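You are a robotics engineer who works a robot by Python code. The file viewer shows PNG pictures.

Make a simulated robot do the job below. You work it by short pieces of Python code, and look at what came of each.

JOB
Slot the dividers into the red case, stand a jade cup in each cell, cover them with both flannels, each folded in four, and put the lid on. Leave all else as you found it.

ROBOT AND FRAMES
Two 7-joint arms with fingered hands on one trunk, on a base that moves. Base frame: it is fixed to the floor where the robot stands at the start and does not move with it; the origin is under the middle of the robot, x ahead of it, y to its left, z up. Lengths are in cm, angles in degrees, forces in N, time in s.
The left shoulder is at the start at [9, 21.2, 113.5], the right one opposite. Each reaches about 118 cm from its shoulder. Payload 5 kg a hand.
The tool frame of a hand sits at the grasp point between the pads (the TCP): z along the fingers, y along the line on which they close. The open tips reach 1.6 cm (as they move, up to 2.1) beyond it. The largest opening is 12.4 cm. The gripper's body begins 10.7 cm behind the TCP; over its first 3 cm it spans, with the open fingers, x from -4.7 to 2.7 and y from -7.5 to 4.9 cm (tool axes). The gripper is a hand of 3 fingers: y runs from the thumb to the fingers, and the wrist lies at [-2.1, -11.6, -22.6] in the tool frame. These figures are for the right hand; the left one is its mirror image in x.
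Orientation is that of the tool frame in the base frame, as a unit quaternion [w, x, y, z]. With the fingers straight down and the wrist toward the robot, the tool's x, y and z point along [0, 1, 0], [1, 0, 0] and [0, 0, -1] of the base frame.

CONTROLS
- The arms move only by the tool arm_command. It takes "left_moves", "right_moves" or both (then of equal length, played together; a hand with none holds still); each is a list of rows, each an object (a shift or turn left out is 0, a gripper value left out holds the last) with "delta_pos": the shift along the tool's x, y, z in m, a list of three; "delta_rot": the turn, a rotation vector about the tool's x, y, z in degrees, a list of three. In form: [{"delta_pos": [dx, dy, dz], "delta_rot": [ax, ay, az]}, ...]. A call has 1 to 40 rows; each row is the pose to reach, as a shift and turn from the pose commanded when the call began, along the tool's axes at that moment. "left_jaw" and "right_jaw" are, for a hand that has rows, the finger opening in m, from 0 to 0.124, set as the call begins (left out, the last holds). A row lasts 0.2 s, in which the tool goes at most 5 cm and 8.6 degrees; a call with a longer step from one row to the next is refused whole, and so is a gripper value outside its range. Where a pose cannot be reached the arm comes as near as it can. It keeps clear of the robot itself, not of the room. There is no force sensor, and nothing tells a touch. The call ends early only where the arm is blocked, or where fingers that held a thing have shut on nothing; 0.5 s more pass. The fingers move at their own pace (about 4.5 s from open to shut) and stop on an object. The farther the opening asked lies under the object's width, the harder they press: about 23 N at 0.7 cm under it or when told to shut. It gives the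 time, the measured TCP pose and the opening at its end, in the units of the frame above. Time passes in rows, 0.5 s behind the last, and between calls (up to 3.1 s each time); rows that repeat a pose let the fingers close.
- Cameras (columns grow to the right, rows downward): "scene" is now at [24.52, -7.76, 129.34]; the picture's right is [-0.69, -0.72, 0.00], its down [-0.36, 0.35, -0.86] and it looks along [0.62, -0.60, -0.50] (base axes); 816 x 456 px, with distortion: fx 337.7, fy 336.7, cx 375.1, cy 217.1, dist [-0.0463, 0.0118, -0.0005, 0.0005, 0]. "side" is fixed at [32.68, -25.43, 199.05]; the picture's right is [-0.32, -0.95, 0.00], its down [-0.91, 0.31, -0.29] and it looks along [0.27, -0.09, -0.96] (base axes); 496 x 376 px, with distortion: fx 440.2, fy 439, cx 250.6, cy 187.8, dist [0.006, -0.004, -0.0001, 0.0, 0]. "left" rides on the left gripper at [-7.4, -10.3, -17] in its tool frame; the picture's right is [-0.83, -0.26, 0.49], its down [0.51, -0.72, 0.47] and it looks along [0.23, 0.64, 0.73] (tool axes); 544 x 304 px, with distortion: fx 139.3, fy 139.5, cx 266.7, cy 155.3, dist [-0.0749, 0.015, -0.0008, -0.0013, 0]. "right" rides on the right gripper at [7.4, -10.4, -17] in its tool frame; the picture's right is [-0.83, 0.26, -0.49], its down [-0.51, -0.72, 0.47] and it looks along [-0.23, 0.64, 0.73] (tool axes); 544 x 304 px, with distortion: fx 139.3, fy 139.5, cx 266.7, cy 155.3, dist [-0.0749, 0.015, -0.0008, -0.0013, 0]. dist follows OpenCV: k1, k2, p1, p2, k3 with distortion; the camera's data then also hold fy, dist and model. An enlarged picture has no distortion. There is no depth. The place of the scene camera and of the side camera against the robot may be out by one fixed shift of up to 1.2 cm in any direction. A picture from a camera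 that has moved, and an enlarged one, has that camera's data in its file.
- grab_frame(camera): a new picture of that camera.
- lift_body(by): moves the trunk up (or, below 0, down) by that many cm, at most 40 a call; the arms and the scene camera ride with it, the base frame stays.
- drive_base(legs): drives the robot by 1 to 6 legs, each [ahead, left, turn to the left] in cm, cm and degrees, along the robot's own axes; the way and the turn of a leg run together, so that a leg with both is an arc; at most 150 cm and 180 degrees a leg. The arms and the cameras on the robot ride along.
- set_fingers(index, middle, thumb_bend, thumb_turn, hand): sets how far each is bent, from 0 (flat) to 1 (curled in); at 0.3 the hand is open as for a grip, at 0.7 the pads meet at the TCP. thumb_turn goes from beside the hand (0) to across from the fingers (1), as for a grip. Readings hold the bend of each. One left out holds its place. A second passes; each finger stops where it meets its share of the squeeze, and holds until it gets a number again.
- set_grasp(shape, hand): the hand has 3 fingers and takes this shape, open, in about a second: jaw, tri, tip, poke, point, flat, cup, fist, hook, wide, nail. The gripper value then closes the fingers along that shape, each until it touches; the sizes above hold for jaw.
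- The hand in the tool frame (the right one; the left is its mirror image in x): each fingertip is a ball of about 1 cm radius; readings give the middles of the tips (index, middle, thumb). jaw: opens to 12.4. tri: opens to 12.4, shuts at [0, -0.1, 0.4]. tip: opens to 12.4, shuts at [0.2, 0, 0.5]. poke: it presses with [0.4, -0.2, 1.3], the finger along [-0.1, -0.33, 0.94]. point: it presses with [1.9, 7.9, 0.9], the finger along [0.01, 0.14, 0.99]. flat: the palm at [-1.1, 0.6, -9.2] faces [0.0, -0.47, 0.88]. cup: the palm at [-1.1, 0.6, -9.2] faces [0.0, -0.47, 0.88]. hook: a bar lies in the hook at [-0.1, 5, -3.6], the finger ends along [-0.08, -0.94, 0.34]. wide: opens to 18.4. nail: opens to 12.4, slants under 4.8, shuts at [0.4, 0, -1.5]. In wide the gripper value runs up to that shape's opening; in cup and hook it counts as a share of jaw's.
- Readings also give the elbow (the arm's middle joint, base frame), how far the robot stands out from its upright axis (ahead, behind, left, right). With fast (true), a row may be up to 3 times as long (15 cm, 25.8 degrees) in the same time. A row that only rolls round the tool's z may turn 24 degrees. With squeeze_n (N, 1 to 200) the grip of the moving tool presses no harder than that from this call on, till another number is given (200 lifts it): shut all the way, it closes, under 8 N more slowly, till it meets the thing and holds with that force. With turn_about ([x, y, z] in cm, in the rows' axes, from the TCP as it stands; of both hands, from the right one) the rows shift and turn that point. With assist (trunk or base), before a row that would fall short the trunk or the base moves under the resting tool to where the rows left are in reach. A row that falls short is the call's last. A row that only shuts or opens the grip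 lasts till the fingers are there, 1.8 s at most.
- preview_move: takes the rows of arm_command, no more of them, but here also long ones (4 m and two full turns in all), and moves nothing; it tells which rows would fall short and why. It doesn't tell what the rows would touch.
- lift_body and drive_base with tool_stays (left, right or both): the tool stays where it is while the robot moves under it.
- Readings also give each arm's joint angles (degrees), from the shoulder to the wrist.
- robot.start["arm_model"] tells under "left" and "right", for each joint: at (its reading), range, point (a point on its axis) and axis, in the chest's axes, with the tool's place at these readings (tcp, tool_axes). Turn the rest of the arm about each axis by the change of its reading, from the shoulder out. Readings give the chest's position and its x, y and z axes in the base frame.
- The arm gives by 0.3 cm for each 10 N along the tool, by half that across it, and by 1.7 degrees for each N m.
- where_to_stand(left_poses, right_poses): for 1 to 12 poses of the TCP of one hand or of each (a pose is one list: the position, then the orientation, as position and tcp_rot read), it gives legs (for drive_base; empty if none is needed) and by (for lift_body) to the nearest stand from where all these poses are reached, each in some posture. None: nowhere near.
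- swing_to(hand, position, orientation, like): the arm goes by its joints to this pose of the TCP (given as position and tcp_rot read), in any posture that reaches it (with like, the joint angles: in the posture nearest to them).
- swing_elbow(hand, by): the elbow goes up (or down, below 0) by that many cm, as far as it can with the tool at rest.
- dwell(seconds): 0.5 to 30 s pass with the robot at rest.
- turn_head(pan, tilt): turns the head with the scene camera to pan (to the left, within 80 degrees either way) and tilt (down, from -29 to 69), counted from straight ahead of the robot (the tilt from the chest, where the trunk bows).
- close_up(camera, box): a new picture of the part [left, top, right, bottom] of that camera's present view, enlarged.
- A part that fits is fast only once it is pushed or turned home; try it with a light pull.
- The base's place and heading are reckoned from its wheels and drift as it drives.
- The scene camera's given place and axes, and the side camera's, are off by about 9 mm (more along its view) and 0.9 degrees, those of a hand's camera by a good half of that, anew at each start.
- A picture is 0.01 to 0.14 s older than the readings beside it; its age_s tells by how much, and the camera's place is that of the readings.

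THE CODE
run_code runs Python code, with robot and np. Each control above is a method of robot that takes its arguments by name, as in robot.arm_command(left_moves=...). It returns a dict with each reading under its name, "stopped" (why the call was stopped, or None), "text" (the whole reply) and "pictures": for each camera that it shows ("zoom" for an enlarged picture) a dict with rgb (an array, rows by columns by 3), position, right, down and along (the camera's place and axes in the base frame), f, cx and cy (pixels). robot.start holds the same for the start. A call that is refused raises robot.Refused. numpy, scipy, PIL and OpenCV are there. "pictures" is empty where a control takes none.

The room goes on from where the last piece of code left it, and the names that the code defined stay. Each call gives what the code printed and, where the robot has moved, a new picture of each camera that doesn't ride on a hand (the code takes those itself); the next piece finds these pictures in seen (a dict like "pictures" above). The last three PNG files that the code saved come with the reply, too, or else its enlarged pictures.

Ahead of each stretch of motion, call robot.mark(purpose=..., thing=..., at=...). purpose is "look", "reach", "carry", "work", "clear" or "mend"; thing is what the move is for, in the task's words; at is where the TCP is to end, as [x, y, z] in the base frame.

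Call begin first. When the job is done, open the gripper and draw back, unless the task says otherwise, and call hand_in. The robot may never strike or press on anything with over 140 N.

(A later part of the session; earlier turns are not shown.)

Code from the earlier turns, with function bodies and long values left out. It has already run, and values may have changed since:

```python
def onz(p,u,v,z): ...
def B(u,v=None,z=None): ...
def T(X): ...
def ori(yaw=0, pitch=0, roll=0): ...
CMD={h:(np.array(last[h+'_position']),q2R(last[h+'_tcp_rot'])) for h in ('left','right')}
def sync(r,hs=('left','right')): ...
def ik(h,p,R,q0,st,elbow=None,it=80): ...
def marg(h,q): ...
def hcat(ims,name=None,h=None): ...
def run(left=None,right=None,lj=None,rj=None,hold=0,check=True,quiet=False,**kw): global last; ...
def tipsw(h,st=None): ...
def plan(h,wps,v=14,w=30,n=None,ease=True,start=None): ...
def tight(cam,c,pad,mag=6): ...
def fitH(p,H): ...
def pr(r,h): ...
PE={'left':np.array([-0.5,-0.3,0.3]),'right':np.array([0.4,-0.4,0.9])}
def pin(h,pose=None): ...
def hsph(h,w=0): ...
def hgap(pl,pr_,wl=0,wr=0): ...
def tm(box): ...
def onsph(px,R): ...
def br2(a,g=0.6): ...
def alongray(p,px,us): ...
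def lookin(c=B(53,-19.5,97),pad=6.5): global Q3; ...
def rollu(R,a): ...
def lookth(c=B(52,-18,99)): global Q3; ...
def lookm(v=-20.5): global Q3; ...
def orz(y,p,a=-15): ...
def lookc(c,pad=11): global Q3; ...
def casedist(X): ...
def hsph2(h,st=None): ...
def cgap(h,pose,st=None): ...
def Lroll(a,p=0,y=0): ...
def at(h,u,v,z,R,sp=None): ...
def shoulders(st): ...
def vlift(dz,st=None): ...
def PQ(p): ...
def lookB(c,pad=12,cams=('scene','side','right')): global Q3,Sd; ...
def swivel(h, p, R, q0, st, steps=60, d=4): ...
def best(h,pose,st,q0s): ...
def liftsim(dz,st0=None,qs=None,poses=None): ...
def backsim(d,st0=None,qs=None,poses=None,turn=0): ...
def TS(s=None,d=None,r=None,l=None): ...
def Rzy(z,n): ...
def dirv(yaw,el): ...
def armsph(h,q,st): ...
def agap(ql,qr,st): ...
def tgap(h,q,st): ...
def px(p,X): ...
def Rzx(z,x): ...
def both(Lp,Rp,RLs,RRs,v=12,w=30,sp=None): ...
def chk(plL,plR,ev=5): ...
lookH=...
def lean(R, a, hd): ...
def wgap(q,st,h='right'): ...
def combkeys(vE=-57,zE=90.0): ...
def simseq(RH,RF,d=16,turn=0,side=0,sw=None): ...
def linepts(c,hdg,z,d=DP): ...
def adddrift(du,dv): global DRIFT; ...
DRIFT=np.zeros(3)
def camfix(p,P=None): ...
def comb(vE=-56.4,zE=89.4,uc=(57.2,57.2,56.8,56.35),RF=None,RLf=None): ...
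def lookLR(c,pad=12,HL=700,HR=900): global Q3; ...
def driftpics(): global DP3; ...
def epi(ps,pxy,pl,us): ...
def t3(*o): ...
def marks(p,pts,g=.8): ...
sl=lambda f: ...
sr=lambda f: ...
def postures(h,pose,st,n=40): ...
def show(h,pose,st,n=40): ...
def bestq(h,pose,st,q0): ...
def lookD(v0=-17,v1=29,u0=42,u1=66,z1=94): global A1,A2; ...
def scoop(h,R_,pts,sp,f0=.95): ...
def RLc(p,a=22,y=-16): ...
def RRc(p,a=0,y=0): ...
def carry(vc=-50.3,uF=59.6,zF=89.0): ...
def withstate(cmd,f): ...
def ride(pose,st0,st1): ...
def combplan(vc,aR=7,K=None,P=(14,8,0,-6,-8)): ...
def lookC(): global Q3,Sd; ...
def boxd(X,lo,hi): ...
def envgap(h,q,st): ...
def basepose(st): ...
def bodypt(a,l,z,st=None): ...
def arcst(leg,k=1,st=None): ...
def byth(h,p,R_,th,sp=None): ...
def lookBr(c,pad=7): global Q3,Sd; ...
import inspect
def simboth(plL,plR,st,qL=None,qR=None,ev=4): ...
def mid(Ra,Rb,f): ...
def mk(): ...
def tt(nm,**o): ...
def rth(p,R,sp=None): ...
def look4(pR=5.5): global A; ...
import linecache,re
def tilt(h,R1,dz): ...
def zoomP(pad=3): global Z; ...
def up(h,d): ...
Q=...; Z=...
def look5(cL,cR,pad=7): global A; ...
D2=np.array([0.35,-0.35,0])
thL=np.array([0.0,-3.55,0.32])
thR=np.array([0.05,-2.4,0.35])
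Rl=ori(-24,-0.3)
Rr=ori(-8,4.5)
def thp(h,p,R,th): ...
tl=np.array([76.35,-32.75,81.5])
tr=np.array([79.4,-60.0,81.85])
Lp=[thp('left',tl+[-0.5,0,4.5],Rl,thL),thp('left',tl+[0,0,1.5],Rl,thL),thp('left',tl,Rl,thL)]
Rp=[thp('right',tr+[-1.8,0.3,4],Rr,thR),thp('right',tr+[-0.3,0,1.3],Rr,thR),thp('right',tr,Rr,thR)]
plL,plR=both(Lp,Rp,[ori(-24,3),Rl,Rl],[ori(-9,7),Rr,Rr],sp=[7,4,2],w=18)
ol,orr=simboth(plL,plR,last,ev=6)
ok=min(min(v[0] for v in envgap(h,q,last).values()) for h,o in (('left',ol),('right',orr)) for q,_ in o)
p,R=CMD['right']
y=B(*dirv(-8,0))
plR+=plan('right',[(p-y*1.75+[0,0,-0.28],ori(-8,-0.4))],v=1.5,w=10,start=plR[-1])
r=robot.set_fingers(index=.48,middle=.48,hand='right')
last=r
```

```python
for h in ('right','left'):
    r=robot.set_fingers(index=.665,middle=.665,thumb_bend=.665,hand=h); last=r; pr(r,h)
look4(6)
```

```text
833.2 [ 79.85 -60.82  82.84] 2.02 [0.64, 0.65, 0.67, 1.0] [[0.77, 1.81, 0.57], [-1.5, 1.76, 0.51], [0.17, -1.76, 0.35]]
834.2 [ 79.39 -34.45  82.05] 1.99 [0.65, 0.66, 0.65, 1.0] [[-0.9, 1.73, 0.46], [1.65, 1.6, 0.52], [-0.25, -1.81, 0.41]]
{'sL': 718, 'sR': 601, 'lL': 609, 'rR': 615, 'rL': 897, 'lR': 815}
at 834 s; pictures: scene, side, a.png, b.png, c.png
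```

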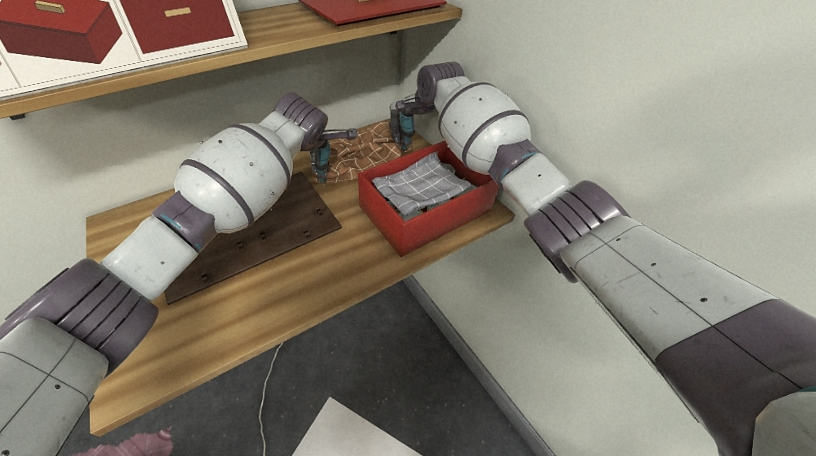

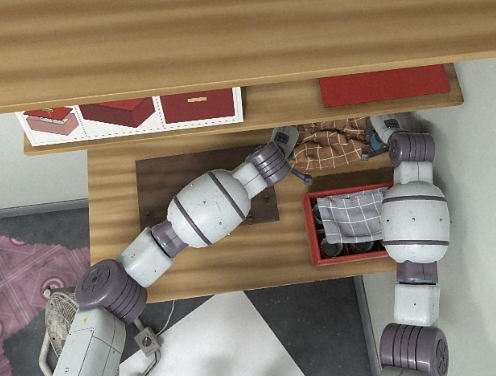

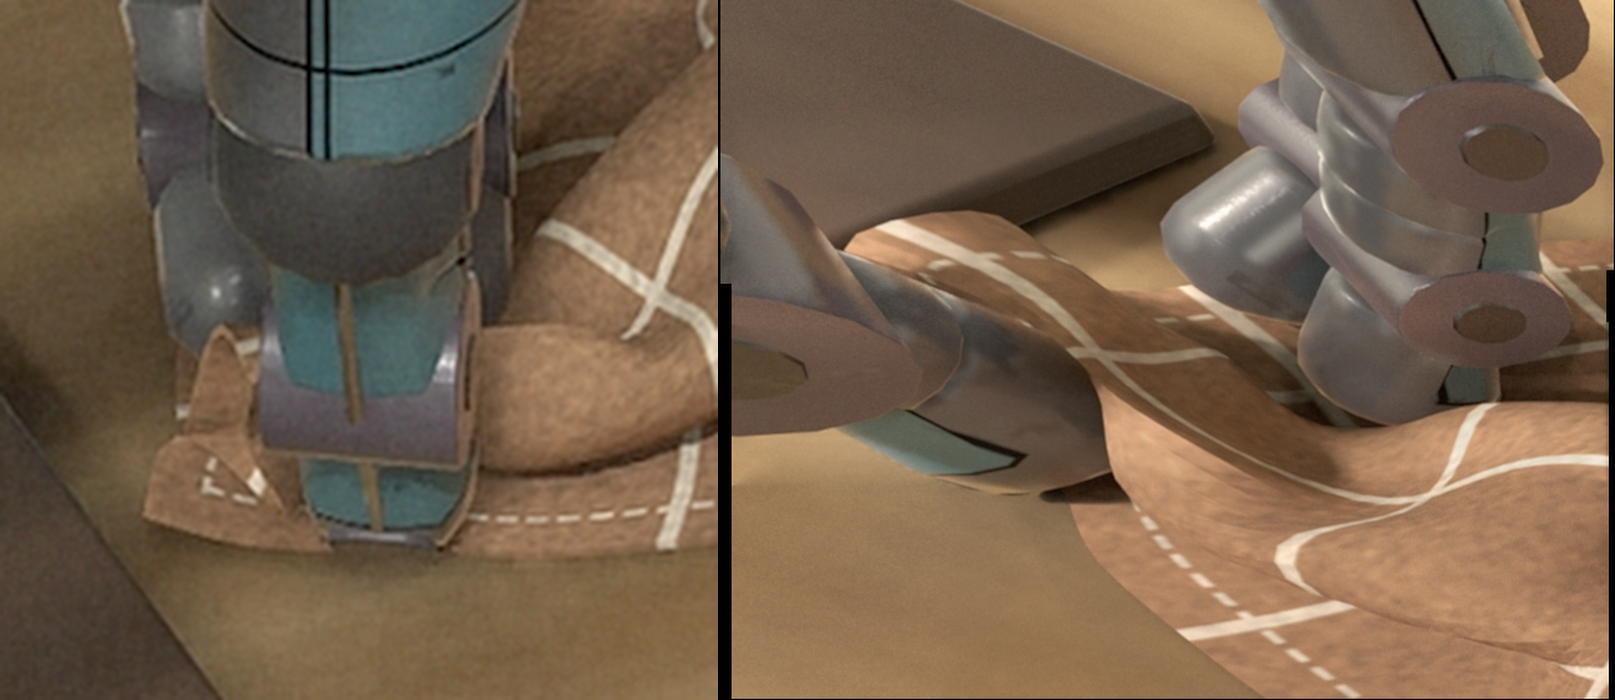

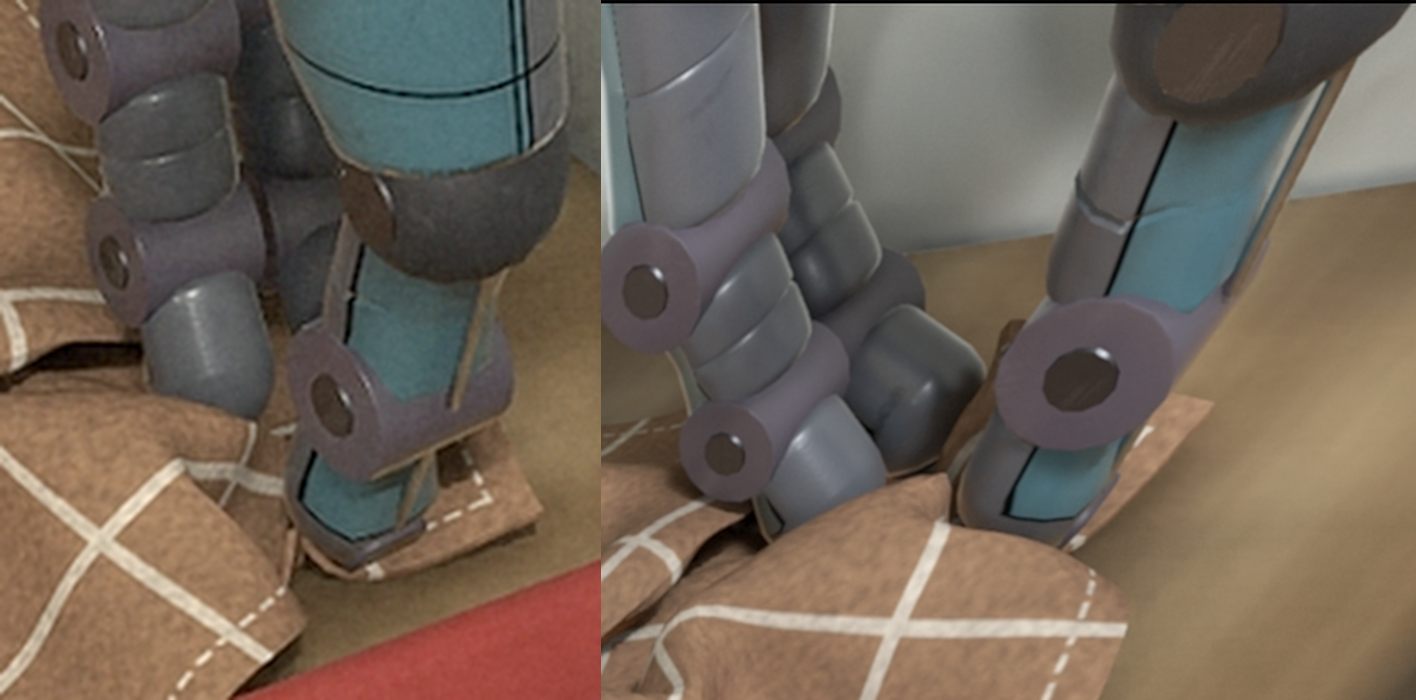

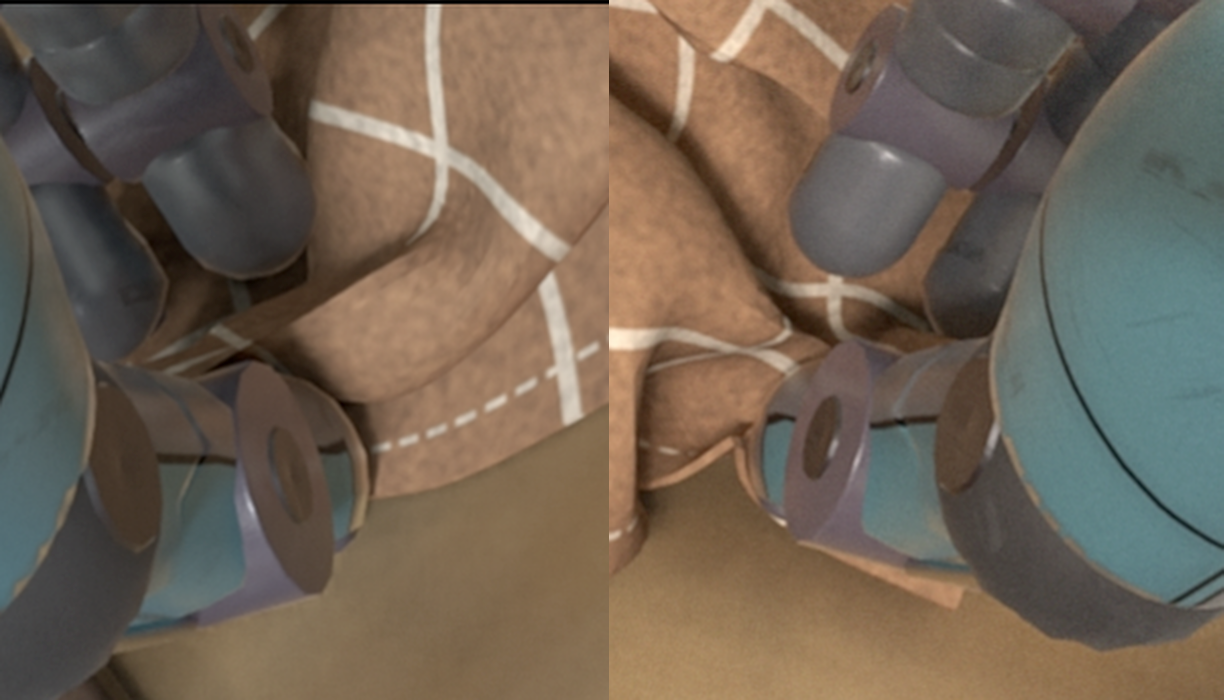

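```python
for h in ('right','left'):
    r=robot.set_fingers(index=.76,middle=.74,thumb_bend=.73,hand=h); last=r; pr(r,h)
    t_=np.array(last[h+'_fingertips']); print(h,np.linalg.norm(t_[:2]-t_[2],axis=1))
look4(6)
```

```text
835.2 [ 79.84 -60.74  82.73] 0.36 [0.72, 0.73, 0.7, 1.0] [[0.78, 0.73, 0.06], [-1.38, 0.19, -0.29], [0.2, -1.03, 0.42]]
right [1.89 2.12]
836.5 [ 79.32 -34.41  81.98] 0.57 [0.71, 0.73, 0.7, 1.0] [[-0.91, 0.96, 0.23], [1.48, 0.52, -0.15], [-0.34, -0.95, 0.3]]
left [1.99 2.38]
{'sL': 718, 'sR': 601, 'lL': 605, 'rR': 615, 'rL': 901, 'lR': 805}
at 836 s; pictures: scene, side, a.png, b.png, c.png
```

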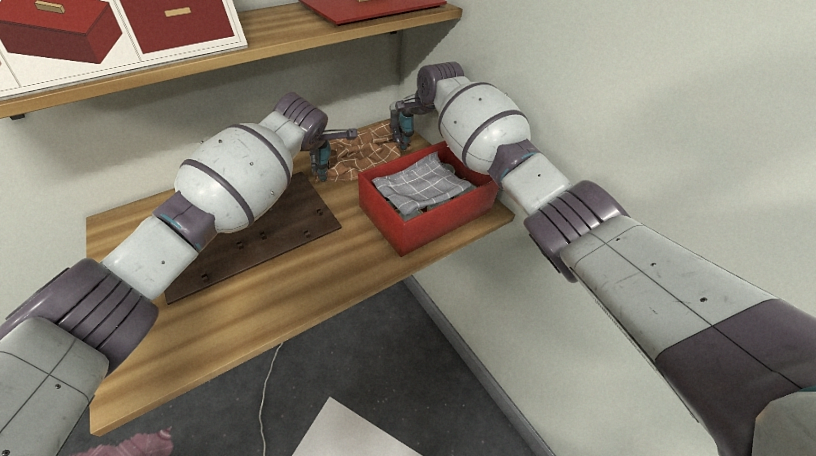

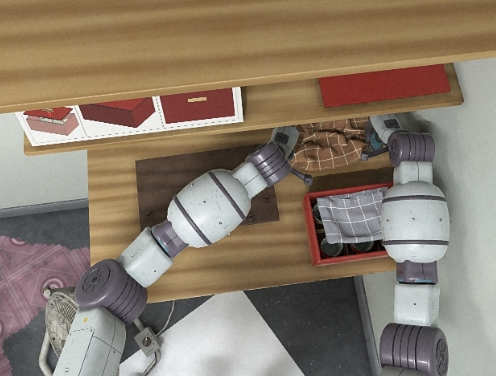

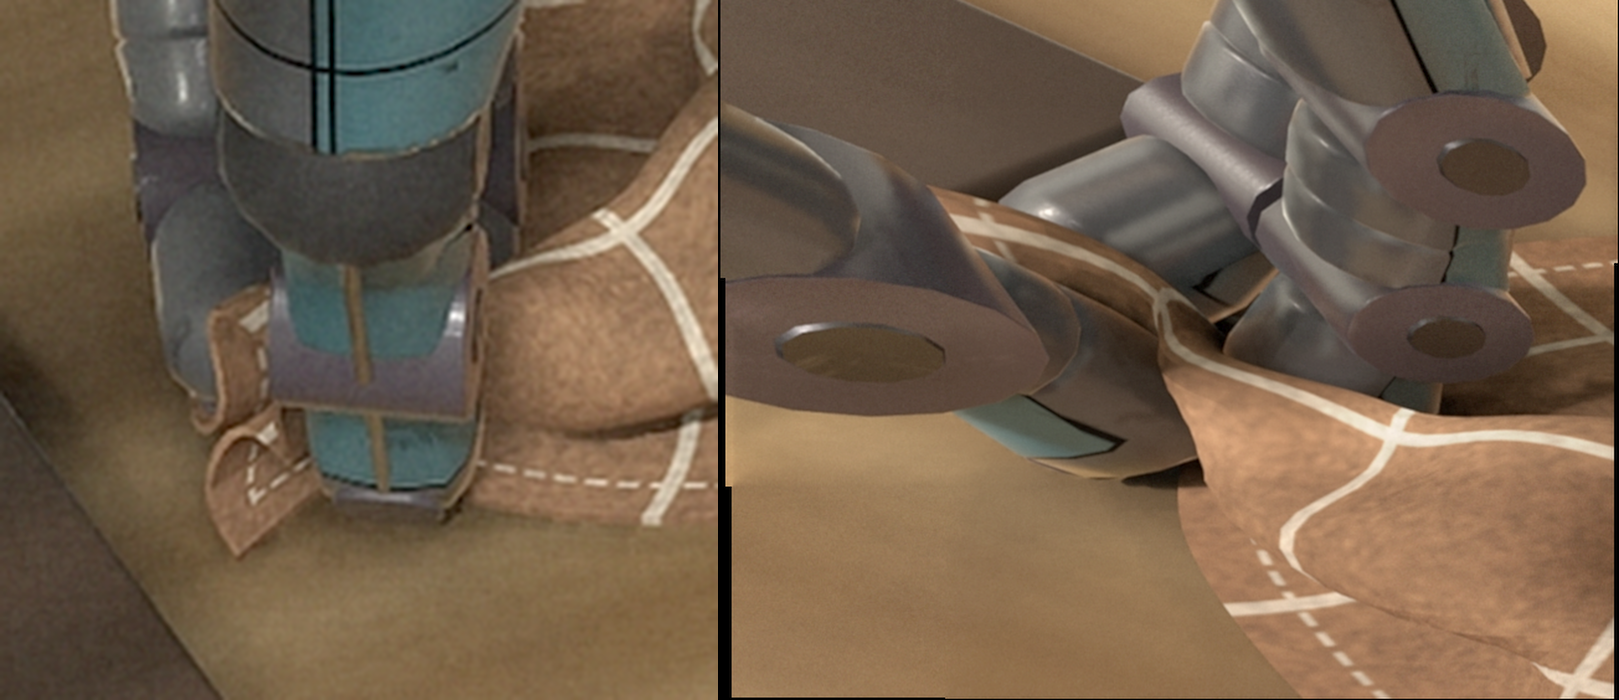

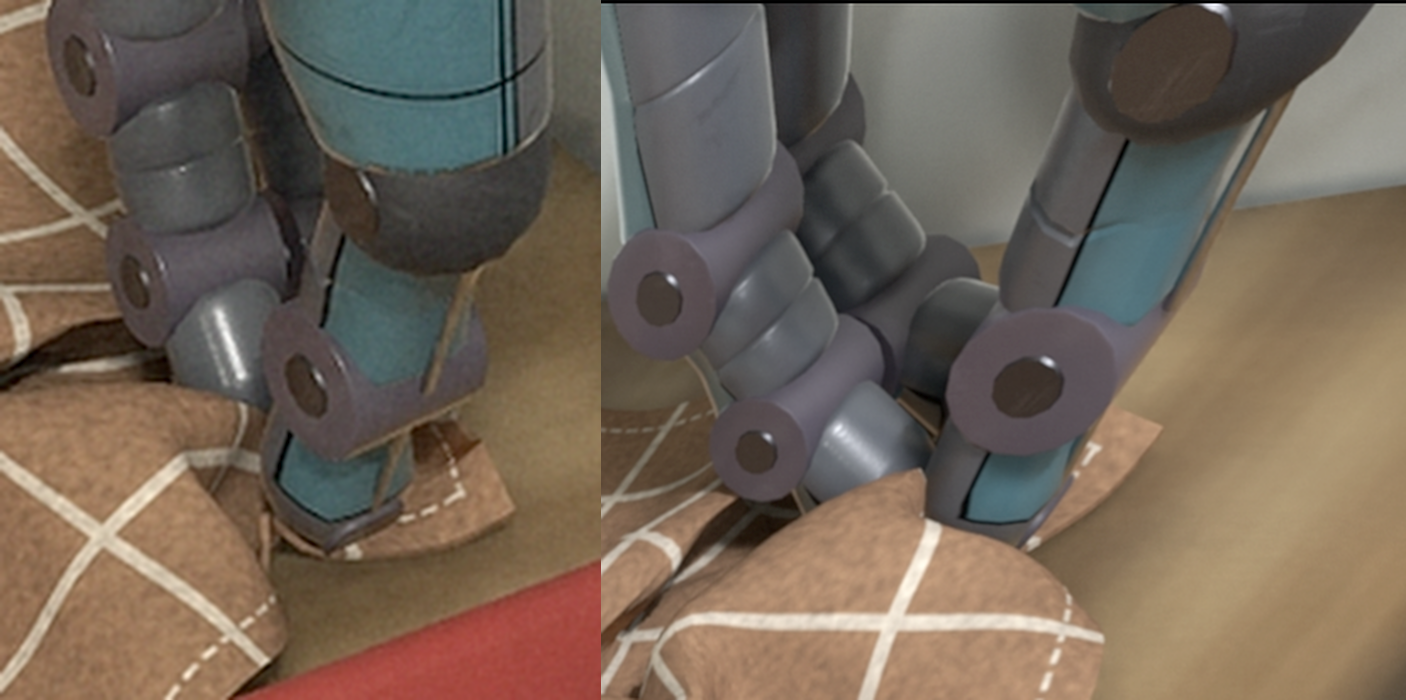

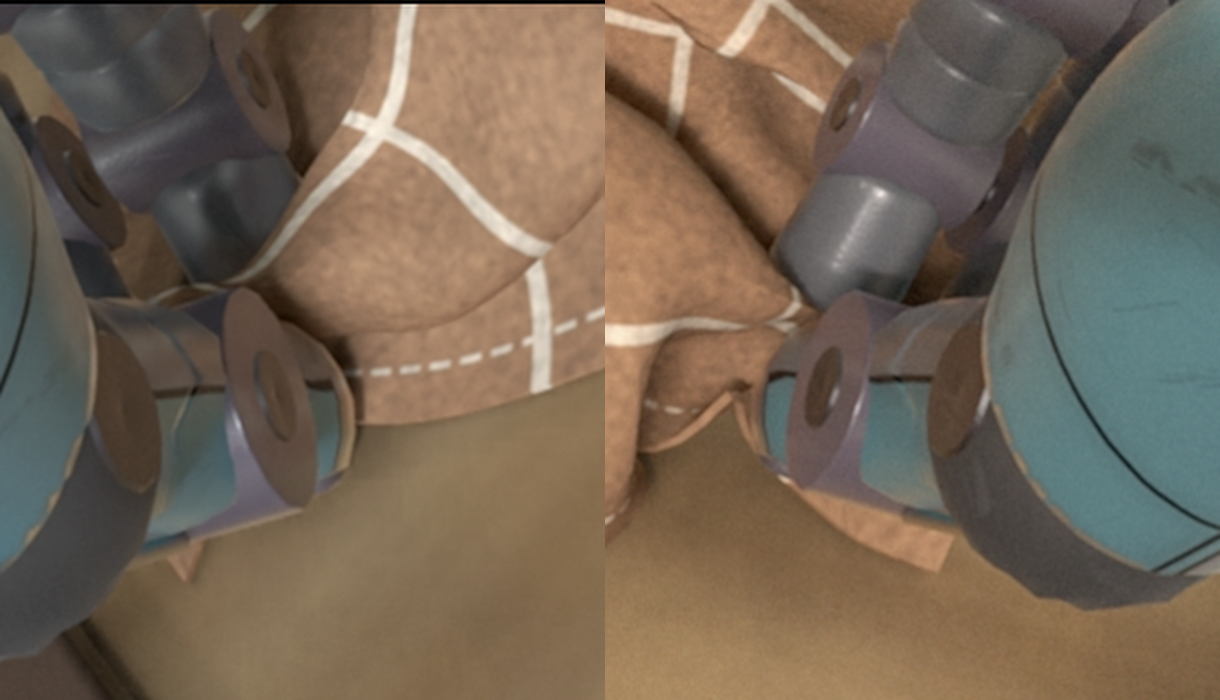

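```python
print(pin('left'),pin('right'))
Lp=[(78.6,-33.6,85),(75.5,-33,90),(72.2,-31,97.5),(70.3,-26.5,105.5),(69.5,-20.5,109.5)]
Rp=[(79,-59.4,85.3),(75.7,-58.8,90),(72.2,-57.3,97.5),(70.3,-53.8,105.5),(69.5,-48.5,109.5)]
RLs=[ori(-24,4),ori(-24,15),ori(-23,25),ori(-21,28),ori(-19,28)]; RRs=[ori(-9,4),ori(-11,15),ori(-11,25),ori(-10,28),ori(-8,28)]
plL,plR=both(Lp,Rp,RLs,RRs,sp=[4,7,9,10,9],w=25); print(len(plL))
ol,orr=simboth(plL,plR,last,ev=9)
ok=min(min(v[0] for v in envgap(h,q,last).values()) for h,o in (('left',ol),('right',orr)) for q,_ in o); print(ok)
def lookHang(c):
    global Q,Z
    Q=fitH(tight('scene',c,21,3),900); hcat([br2(Q['rgb'],.8)],'a.png')
    Z=[fitH(tight(h,CMD[h][0]+B(0,0,-3),7),700) for h in ('left','right')]; hcat([br2(z['rgb'],.8)[:,:950] for z in Z],'b.png')
if ok>=1.3:
    robot.mark(purpose='carry',thing='brown flannel',at=[float(x) for x in plR[-1][0].round(1)])
    run(left=plL,right=plR)
    lookHang(B(70,-34,98))
```

```text
[ 79.24 -33.84  81.  ] [ 79.65 -59.78  81.3 ]
26
   8 [ 77. -34.  88.] [ 82  13 -61  80  20 -69  49] m 36 e 0.0 elb [ 46.  14. 102.] wr [ 64. -26. 108.]
   17 [ 71. -30. 102.] [ 81  21 -59 106   7 -79  57] m 36 e 0.0 elb [ 46.  21. 102.] wr [ 53. -20. 117.]
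   25 [ 69. -21. 110.] [ 83  28 -54 117  12 -87  56] m 27 e 0.0 elb [ 47.  27. 104.] wr [ 50. -12. 125.]
   8 [ 78. -60.  89.] [ 72  32 -27  72  37 -59   8] m 55 e 0.0 elb [ 19. -55. 100.] wr [ 62. -60. 109.]
   17 [ 71. -57. 103.] [ 63  40 -20  99  31 -59  20] m 45 e 0.0 elb [ 11. -59.  98.] wr [ 51. -55. 118.]
   25 [ 69. -50. 111.] [ 67  38 -21 108  30 -68  24] m 36 e 0.0 elb [ 14. -58.  99.] wr [ 48. -49. 125.]
left {'case': 5.5, 'sh1': 1.2, 'lid': 10.2, 'sh2': 21.7, 'wall': 29.3, 'back': 10.4} marg 27
right {'case': 3.9, 'sh1': 1.6, 'lid': 3.8, 'sh2': 22.8, 'wall': 1.6, 'back': 10.2} marg 36
agap (10.4, (8, 8))
1.2
at 836 s; pictures: none, as the robot has not moved
```

```python
Lp=[(78.6,-33.6,85),(75.3,-33,90),(71.5,-31,97.5),(69.2,-26.5,105.5),(68.5,-20.5,109.5)]
Rp=[(79,-59.4,85.3),(75.5,-58.8,90),(71.5,-57.3,97.5),(69.2,-53.8,105.5),(68.5,-48.5,109.5)]
plL,plR=both(Lp,Rp,RLs,RRs,sp=[4,7,9,10,9],w=25); print(len(plL))
ol,orr=simboth(plL,plR,last,ev=30)
ok=min(min(v[0] for v in envgap(h,q,last).values()) for h,o in (('left',ol),('right',orr)) for q,_ in o); print(ok)
if ok>=1.3:
    robot.mark(purpose='carry',thing='brown flannel',at=[float(x) for x in plR[-1][0].round(1)])
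    run(left=plL,right=plR)
    lookHang(B(70,-34,98))
```

```text
26
   25 [ 68. -21. 110.] [ 83  28 -54 119  12 -88  56] m 25 e 0.0 elb [ 47.  27. 104.] wr [ 49. -12. 125.]
   25 [ 68. -50. 111.] [ 66  39 -20 109  31 -69  24] m 35 e 0.0 elb [ 13. -59.  99.] wr [ 47. -49. 125.]
left {'case': 5.5, 'sh1': 2.3, 'lid': 10.6, 'sh2': 22.3, 'wall': 29.3, 'back': 10.4} marg 25
right {'case': 3.9, 'sh1': 2.7, 'lid': 4.8, 'sh2': 23.4, 'wall': 1.6, 'back': 10.2} marg 35
agap (10.4, (8, 8))
1.6
t 842.1 None
left T [ 68.21 -20.95 110.2 ] err [-0.09  0.03  0.03] 0.2 open 0.59 q [ 83  29 -54 119  12 -88  57] elb [ 47.  27. 105.]
  tips [[-0.83, 0.56, 0.09], [1.5, 0.17, -0.3], [-0.19, -1.28, 0.38]] [0.72, 0.73, 0.69, 1.0]
right T [ 68.27 -49.49 110.55] err [-0.12  0.03  0.04] 0.4 open 0.34 q [ 66  39 -21 110  30 -69  25] elb [ 13. -59.  99.]
  tips [[0.94, 0.45, 0.02], [-1.45, 0.03, -0.44], [0.28, -1.13, 0.3]] [0.72, 0.74, 0.69, 1.0]
at 842 s; pictures: scene, side, a.png, b.png
```

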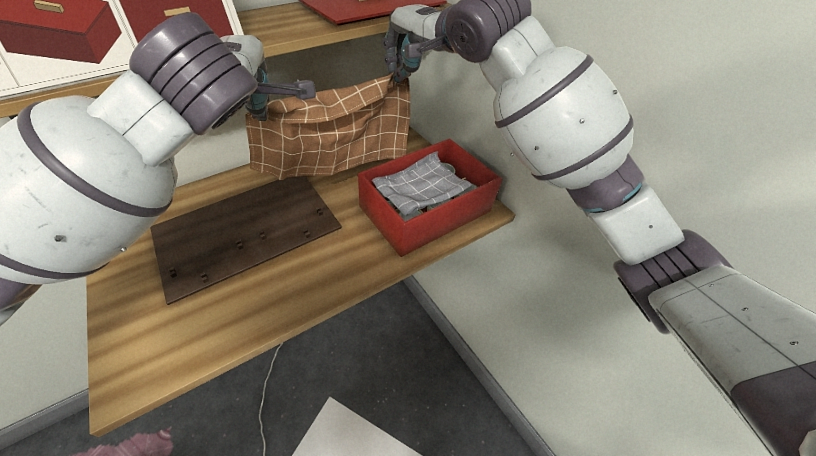

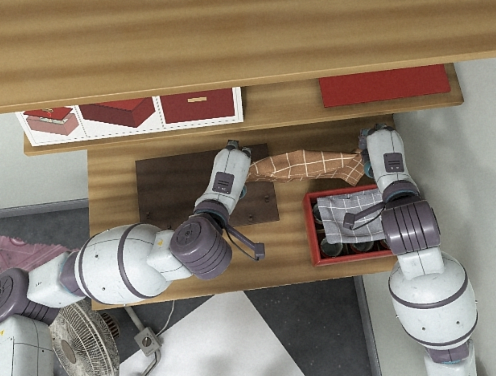

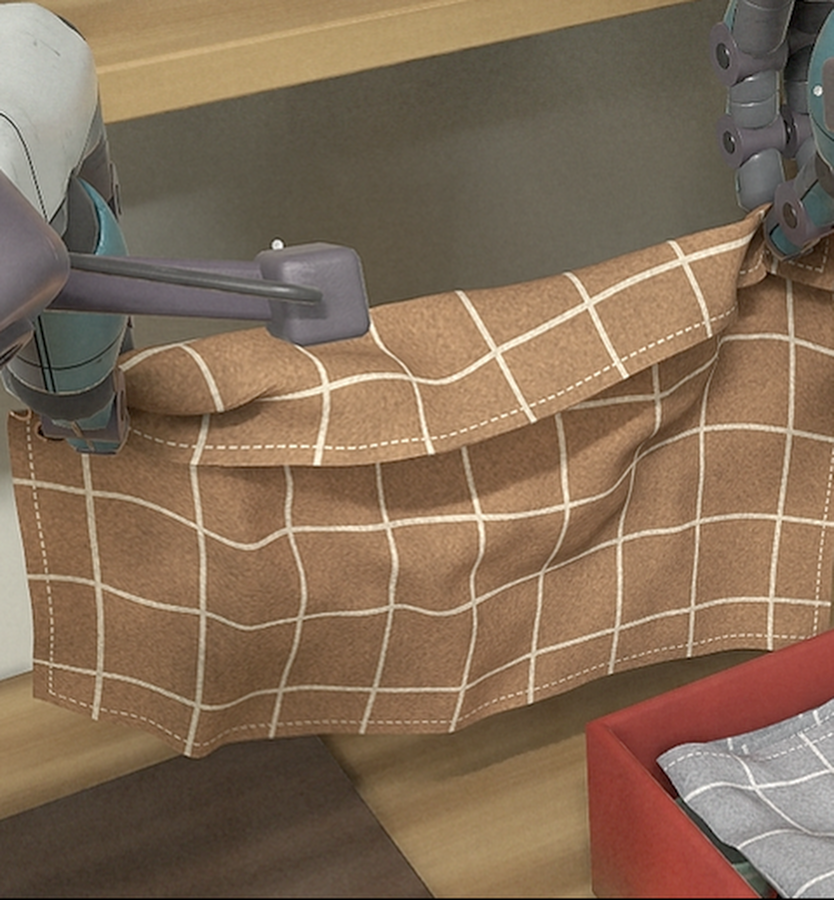

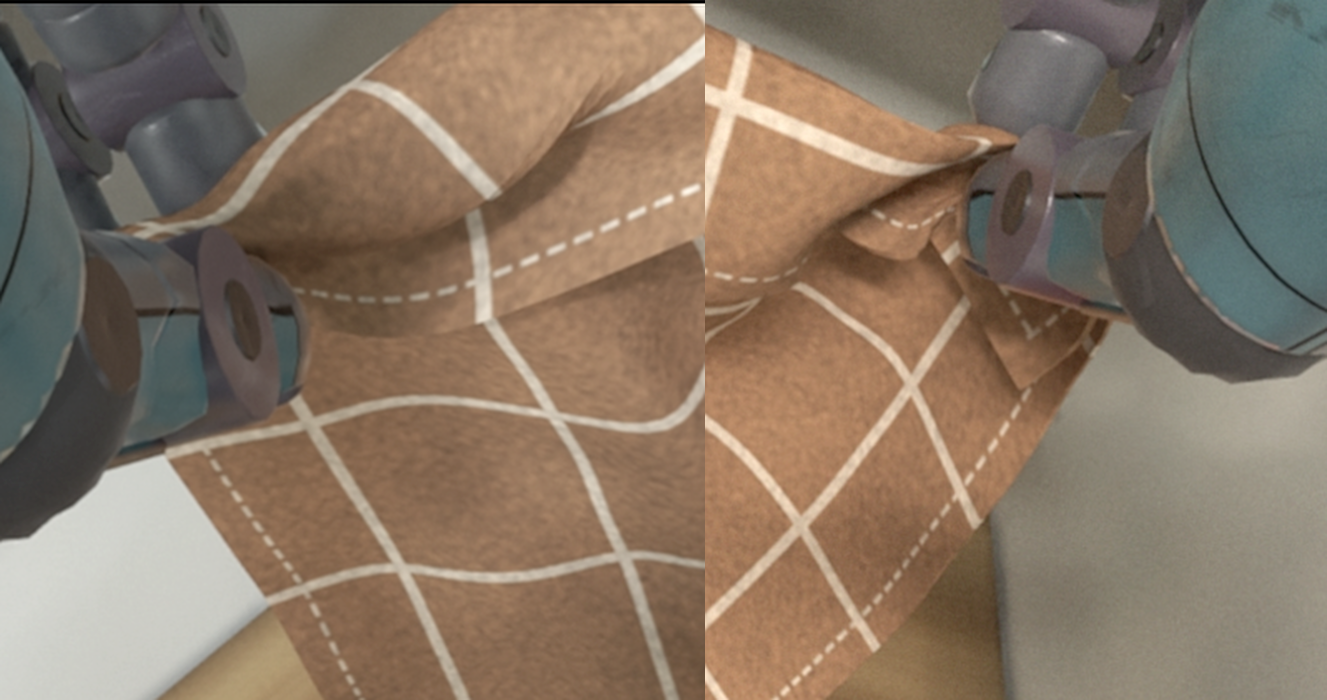

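```python
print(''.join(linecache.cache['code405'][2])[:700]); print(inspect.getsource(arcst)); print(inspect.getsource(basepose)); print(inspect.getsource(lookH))
print(last['chest position'],last['trunk travel left (down, up)'],basepose(last) if True else '')
Zs=[fitH(tight(h,B(70,v,92),9),700) for h,v in (('left',-22),('right',-48))]; hcat([br2(z['rgb'],.8)[:,:950] for z in Zs],'b.png'); print([z['rgb'].shape for z in Zs])
```

```text
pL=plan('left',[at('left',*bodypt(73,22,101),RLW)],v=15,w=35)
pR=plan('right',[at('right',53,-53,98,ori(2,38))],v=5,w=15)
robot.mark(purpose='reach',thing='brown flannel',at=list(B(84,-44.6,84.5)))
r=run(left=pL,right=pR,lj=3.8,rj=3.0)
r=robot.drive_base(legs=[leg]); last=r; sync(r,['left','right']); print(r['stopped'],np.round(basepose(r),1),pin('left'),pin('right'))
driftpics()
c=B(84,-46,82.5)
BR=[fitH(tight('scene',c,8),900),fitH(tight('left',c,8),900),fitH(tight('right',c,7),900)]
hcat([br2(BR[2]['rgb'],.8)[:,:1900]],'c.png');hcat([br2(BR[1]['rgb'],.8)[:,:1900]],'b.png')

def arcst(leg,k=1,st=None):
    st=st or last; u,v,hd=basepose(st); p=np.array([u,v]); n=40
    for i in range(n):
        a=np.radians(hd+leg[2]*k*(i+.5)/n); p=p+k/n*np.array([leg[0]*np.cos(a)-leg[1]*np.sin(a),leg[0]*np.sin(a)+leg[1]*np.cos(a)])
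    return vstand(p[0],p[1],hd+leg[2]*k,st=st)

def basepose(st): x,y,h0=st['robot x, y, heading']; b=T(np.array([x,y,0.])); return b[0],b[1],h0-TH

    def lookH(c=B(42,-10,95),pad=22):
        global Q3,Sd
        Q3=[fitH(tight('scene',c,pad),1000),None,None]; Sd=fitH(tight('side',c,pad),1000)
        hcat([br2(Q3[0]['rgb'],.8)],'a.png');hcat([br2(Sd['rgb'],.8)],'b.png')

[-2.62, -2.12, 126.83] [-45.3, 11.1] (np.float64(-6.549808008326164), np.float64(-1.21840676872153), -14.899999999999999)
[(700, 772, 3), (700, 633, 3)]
at 842 s; pictures: b.png
```

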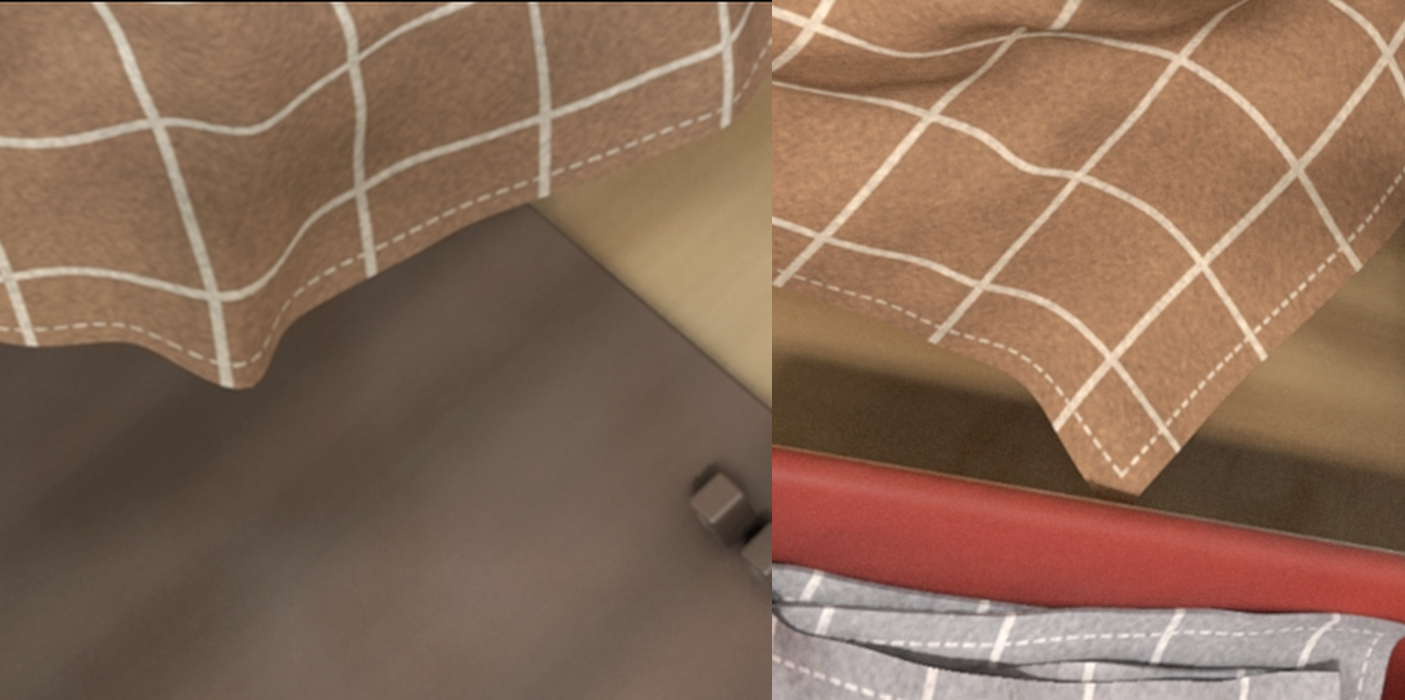

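```python
for nm,s,l,k in (('L1',(96,719),(33,345),0),('L2',(190,756),(227,386),0),('L3',(273,737),(371,275),0),('L4',(364,733),(544,196),0),('L5',(453,731),(726,126),0),('L7',(611,673),(779-772,284),1),('L8',(689,657),(934-772,341),1),('L9',(771,650),(1057-772,430),1)):
    print(nm,*t3((Q,s),(Zs[k],l)))
from scipy.optimize import fsolve
def legto(u,v,hd):
    d=hd-basepose(last)[2]
    f=lambda x: np.array(basepose(arcst([x[0],x[1],d]))[:2])-[u,v]
    x=fsolve(f,[0,0]); return [float(round(x[0],1)),float(round(x[1],1)),float(round(d,1))]
leg=legto(-28.2,6.2,-8.2); print(leg); stF=arcst(leg)
tL=ride(at('left',50,15.5,106,ori(-10,20)),stF,last); tR=ride(at('right',50,-12.5,108,ori(4,20)),stF,last); print(pin('left',tL),pin('right',tR))
tL=ride(at('left',41,15.5,103,ori(-10,20)),stF,last); tR=ride(at('right',41,-12.5,106,ori(4,20)),stF,last); print(pin('left',tL),pin('right',tR))
```

```text
L1 [ 70.  -17.8  96. ] [0.13, 0.13]
L2 [ 67.9 -20.4  94.5] [0.24, 0.24]
L3 [ 68.4 -23.9  93.5] [0.27, 0.27]
L4 [ 68.4 -27.7  92. ] [0.32, 0.32]
L5 [ 68.1 -31.6  90.5] [0.33, 0.33]
L7 [ 68.3 -39.8  90.4] [0.23, 0.23]
L8 [ 68.2 -43.9  89.8] [0.24, 0.24]
L9 [ 66.9 -47.6  89.5] [0.25, 0.25]
[-22.7, 2.9, 6.7]
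[ 72.13  -1.08 106.  ] [ 68.81 -28.9  108.  ]
[ 63.19  -0.03 103.  ] [ 59.87 -27.85 106.  ]
at 842 s; pictures: none, as the robot has not moved
```

```python
RLh=ride((np.zeros(3),ori(-10,20)),stF,last)[1]; RRh=ride((np.zeros(3),ori(2,20)),stF,last)[1]
Lp=[(68,-13.3,109.5),(66.5,-4.4,107),(63.2,-0.6,102.5)]; Rp=[(67.5,-41,112.5),(65,-32,112),(59.9,-27.9,108)]
plL,plR=both(Lp,Rp,[mid(CMD['left'][1],RLh,f) for f in (.3,.7,1)],[mid(CMD['right'][1],RRh,f) for f in (.3,.7,1)],sp=[11,12,10],w=25); print(len(plL))
ol,orr=simboth(plL,plR,last,ev=30)
qL,qR=ol[-1][0],orr[-1][0]
for dz in (-7,-12):
    st=vlift(dz,stF); print('dz',dz)
    for nm,PL,PR in (('hang',at('left',42,15,91,ori(-10,20)),at('right',42,-12.3,97.5,ori(2,20))),('laid',at('left',54,14.6,83,ori(-14,20)),at('right',60.3,-12.3,83.5,ori(-4,20))),('pre',at('left',38,18,86,ori(-8,55)),at('right',38,-15,86,ori(8,55))),('scoop',at('left',43.5,18,79.8,ori(-8,70)),at('right',43.5,-15,79.8,ori(8,70)))):
        o=[]
        for h,P_,q0 in (('left',PL,qL),('right',PR,qR)):
            q,e,a_,P=ik(h,*P_,q0,st,it=60); o.append((q.round().astype(int).tolist(),round(marg(h,q)),round(e,1),T(P[3]).round().tolist(),tgap(h,q,st)))
        print(nm,o)
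ok=min(min(v[0] for v in envgap(h,q,last).values()) for h,o in (('left',ol),('right',orr)) for q,_ in o); print(ok)
if ok>=1.3:
    r=run(left=plL,right=plR)
    if r and not r['stopped']:
        r=robot.drive_base(legs=[leg]); last=r; sync(r); print(r['stopped'],np.round(basepose(r),1),pin('left'),pin('right')); driftpics()
```

```text
15
   14 [ 63.  -1. 103.] [ 69  53 -45 134  24 -83  59] m 10 e 0.0 elb [ 37.  47. 106.] wr [ 46.   6. 120.]
   14 [ 60. -29. 109.] [ 68  30 -32 127  23 -92  37] m 17 e 0.0 elb [ 18. -53.  97.] wr [ 41. -30. 126.]
left {'case': 23.6, 'sh1': 2.6, 'lid': 16.7, 'sh2': 21.5, 'wall': 44.2, 'back': 24.0} marg 10
right {'case': 16.8, 'sh1': 3.1, 'lid': 4.9, 'sh2': 20.6, 'wall': 3.5, 'back': 24.3} marg 17
agap (12.3, (8, 8))
dz -7
hang [([68, 53, -45, 133, 19, -79, 60], 11, np.float64(0.0), [8.0, 59.0, 96.0], 10.0), ([68, 30, -32, 127, 20, -89, 37], 17, np.float64(0.0), [1.0, -42.0, 88.0], 16.4)]
laid [([69, 48, -48, 112, 19, -61, 51], 32, np.float64(0.0), [10.0, 56.0, 94.0], 1.0), ([70, 20, -38, 95, 8, -67, 37], 43, np.float64(0.0), [6.0, -35.0, 86.0], 1.8)]
pre [([38, 57, -46, 135, -48, -60, 90], 9, np.float64(0.0), [-6.0, 63.0, 91.0], 7.6), ([28, 33, -21, 128, -20, -28, 47], 16, np.float64(0.0), [-25.0, -41.0, 78.0], 7.7)]
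scoop [([33, 47, -43, 115, -81, -53, 112], 29, np.float64(0.0), [-8.0, 58.0, 85.0], 0.7), ([24, 9, -8, 109, -39, 7, 49], 32, np.float64(0.0), [-25.0, -23.0, 71.0], 0.7)]
dz -12
hang [([74, 53, -42, 135, 24, -84, 58], 9, np.float64(0.0), [11.0, 59.0, 93.0], 10.0), ([75, 29, -30, 128, 24, -95, 36], 16, np.float64(0.0), [5.0, -42.0, 85.0], 16.4)]
laid [([74, 48, -46, 116, 23, -66, 49], 28, np.float64(0.0), [12.0, 56.0, 90.0], 1.0), ([75, 20, -37, 98, 10, -73, 36], 42, np.float64(0.0), [8.0, -35.0, 82.0], 1.8)]
pre [([43, 59, -44, 140, -42, -63, 85], 4, np.float64(0.0), [-4.0, 64.0, 88.0], 7.6), ([34, 35, -21, 133, -14, -34, 45], 11, np.float64(0.0), [-22.0, -43.0, 74.0], 7.7)]
scoop [([37, 49, -41, 122, -75, -53, 106], 22, np.float64(0.0), [-7.0, 59.0, 81.0], 0.7), ([28, 15, -11, 115, -35, -1, 49], 29, np.float64(0.0), [-24.0, -27.0, 67.0], 0.7)]
2.6
t 846.0 None
left T [ 62.97  -1.12 103.21] err [-0.12 -0.   -0.  ] 0.3 open 0.59 q [ 69  53 -45 134  24 -83  59] elb [ 37.  47. 105.]
  tips [[-0.83, 0.56, 0.09], [1.61, 0.11, -0.3], [-0.19, -1.28, 0.38]] [0.72, 0.74, 0.69, 1.0]
right T [ 59.77 -28.93 109.04] err [-0.12  0.02 -0.01] 0.2 open 0.35 q [ 68  31 -32 128  24 -92  38] elb [ 18. -54.  97.]
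  tips [[0.94, 0.45, 0.02], [-1.45, 0.03, -0.44], [0.28, -1.13, 0.3]] [0.72, 0.74, 0.69, 1.0]
None [-28.5   6.   -8.2] [ 41.05  14.52 102.6 ] [ 40.92 -12.93 108.08]
[341. 196.] [381. 272.] [321. 384.]
at 849 s; pictures: scene, side, a.png
```

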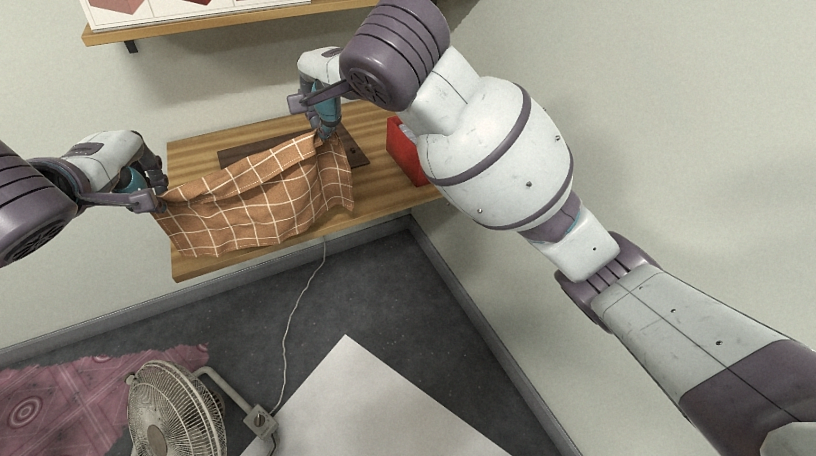

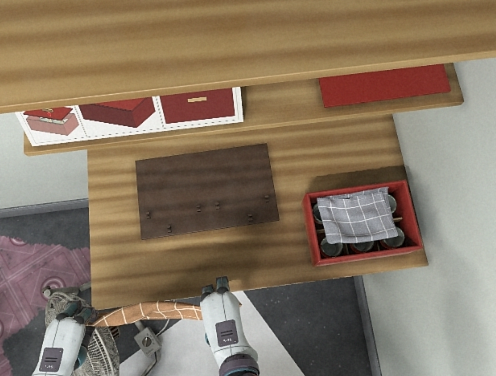

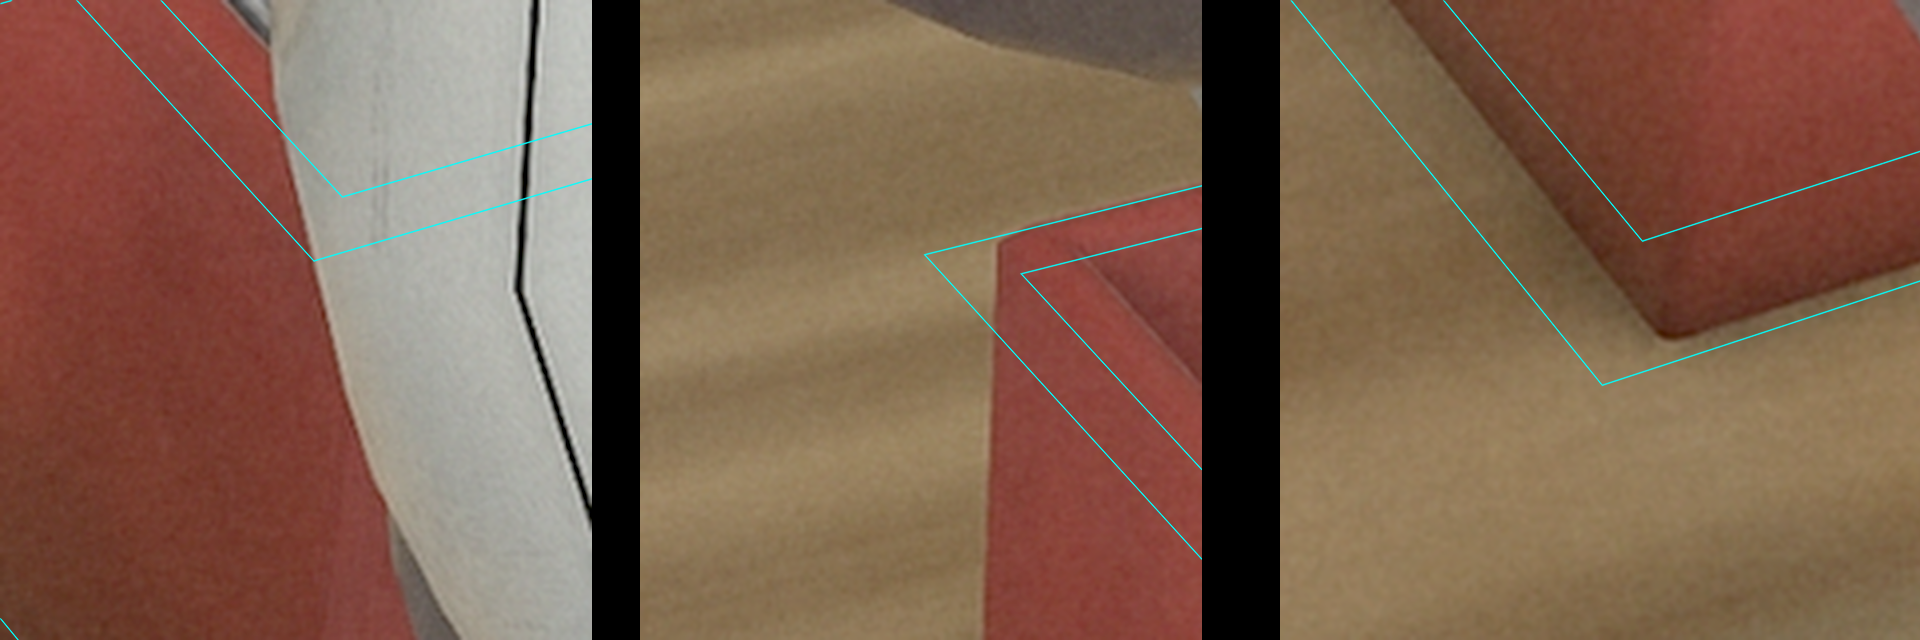

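```python
a1=T(onz(camfix(DP3[1]),355,241,90.98)); a2=T(onz(camfix(DP3[2]),388,345,80.4))
d1=np.array([65.07,-36.655])-a1[:2]; d2=np.array([47.09,-36.655])-a2[:2]; print(d1,d2,T(DRIFT))
d=(d1+d2)/2; adddrift(*d)
print(pin('left'),pin('right'))
Q=fitH(tight('scene',B(43,2,90),21,3),900)
im=marks(Q,[B(44.3,22.1,80.4),B(44.3,10,80.4),B(44.3,-10,80.4),B(44.3,-20,80.4)]); hcat([im],'a.png')
Zs=[fitH(tight(h,B(41,v,89),9),700) for h,v in (('left',13),('right',-11))]; hcat([br2(z['rgb'],.8)[:,:950] for z in Zs],'b.png'); print([z['rgb'].shape for z in Zs])
```

```text
[0.1  0.82] [-0.2   0.83] [0.18 0.65 0.  ]
drift [0.13 1.48 0.  ]
[ 41.    15.35 102.6 ] [ 40.87 -12.1  108.08]
[(700, 787, 3), (700, 603, 3)]
at 851 s; pictures: a.png, b.png
```

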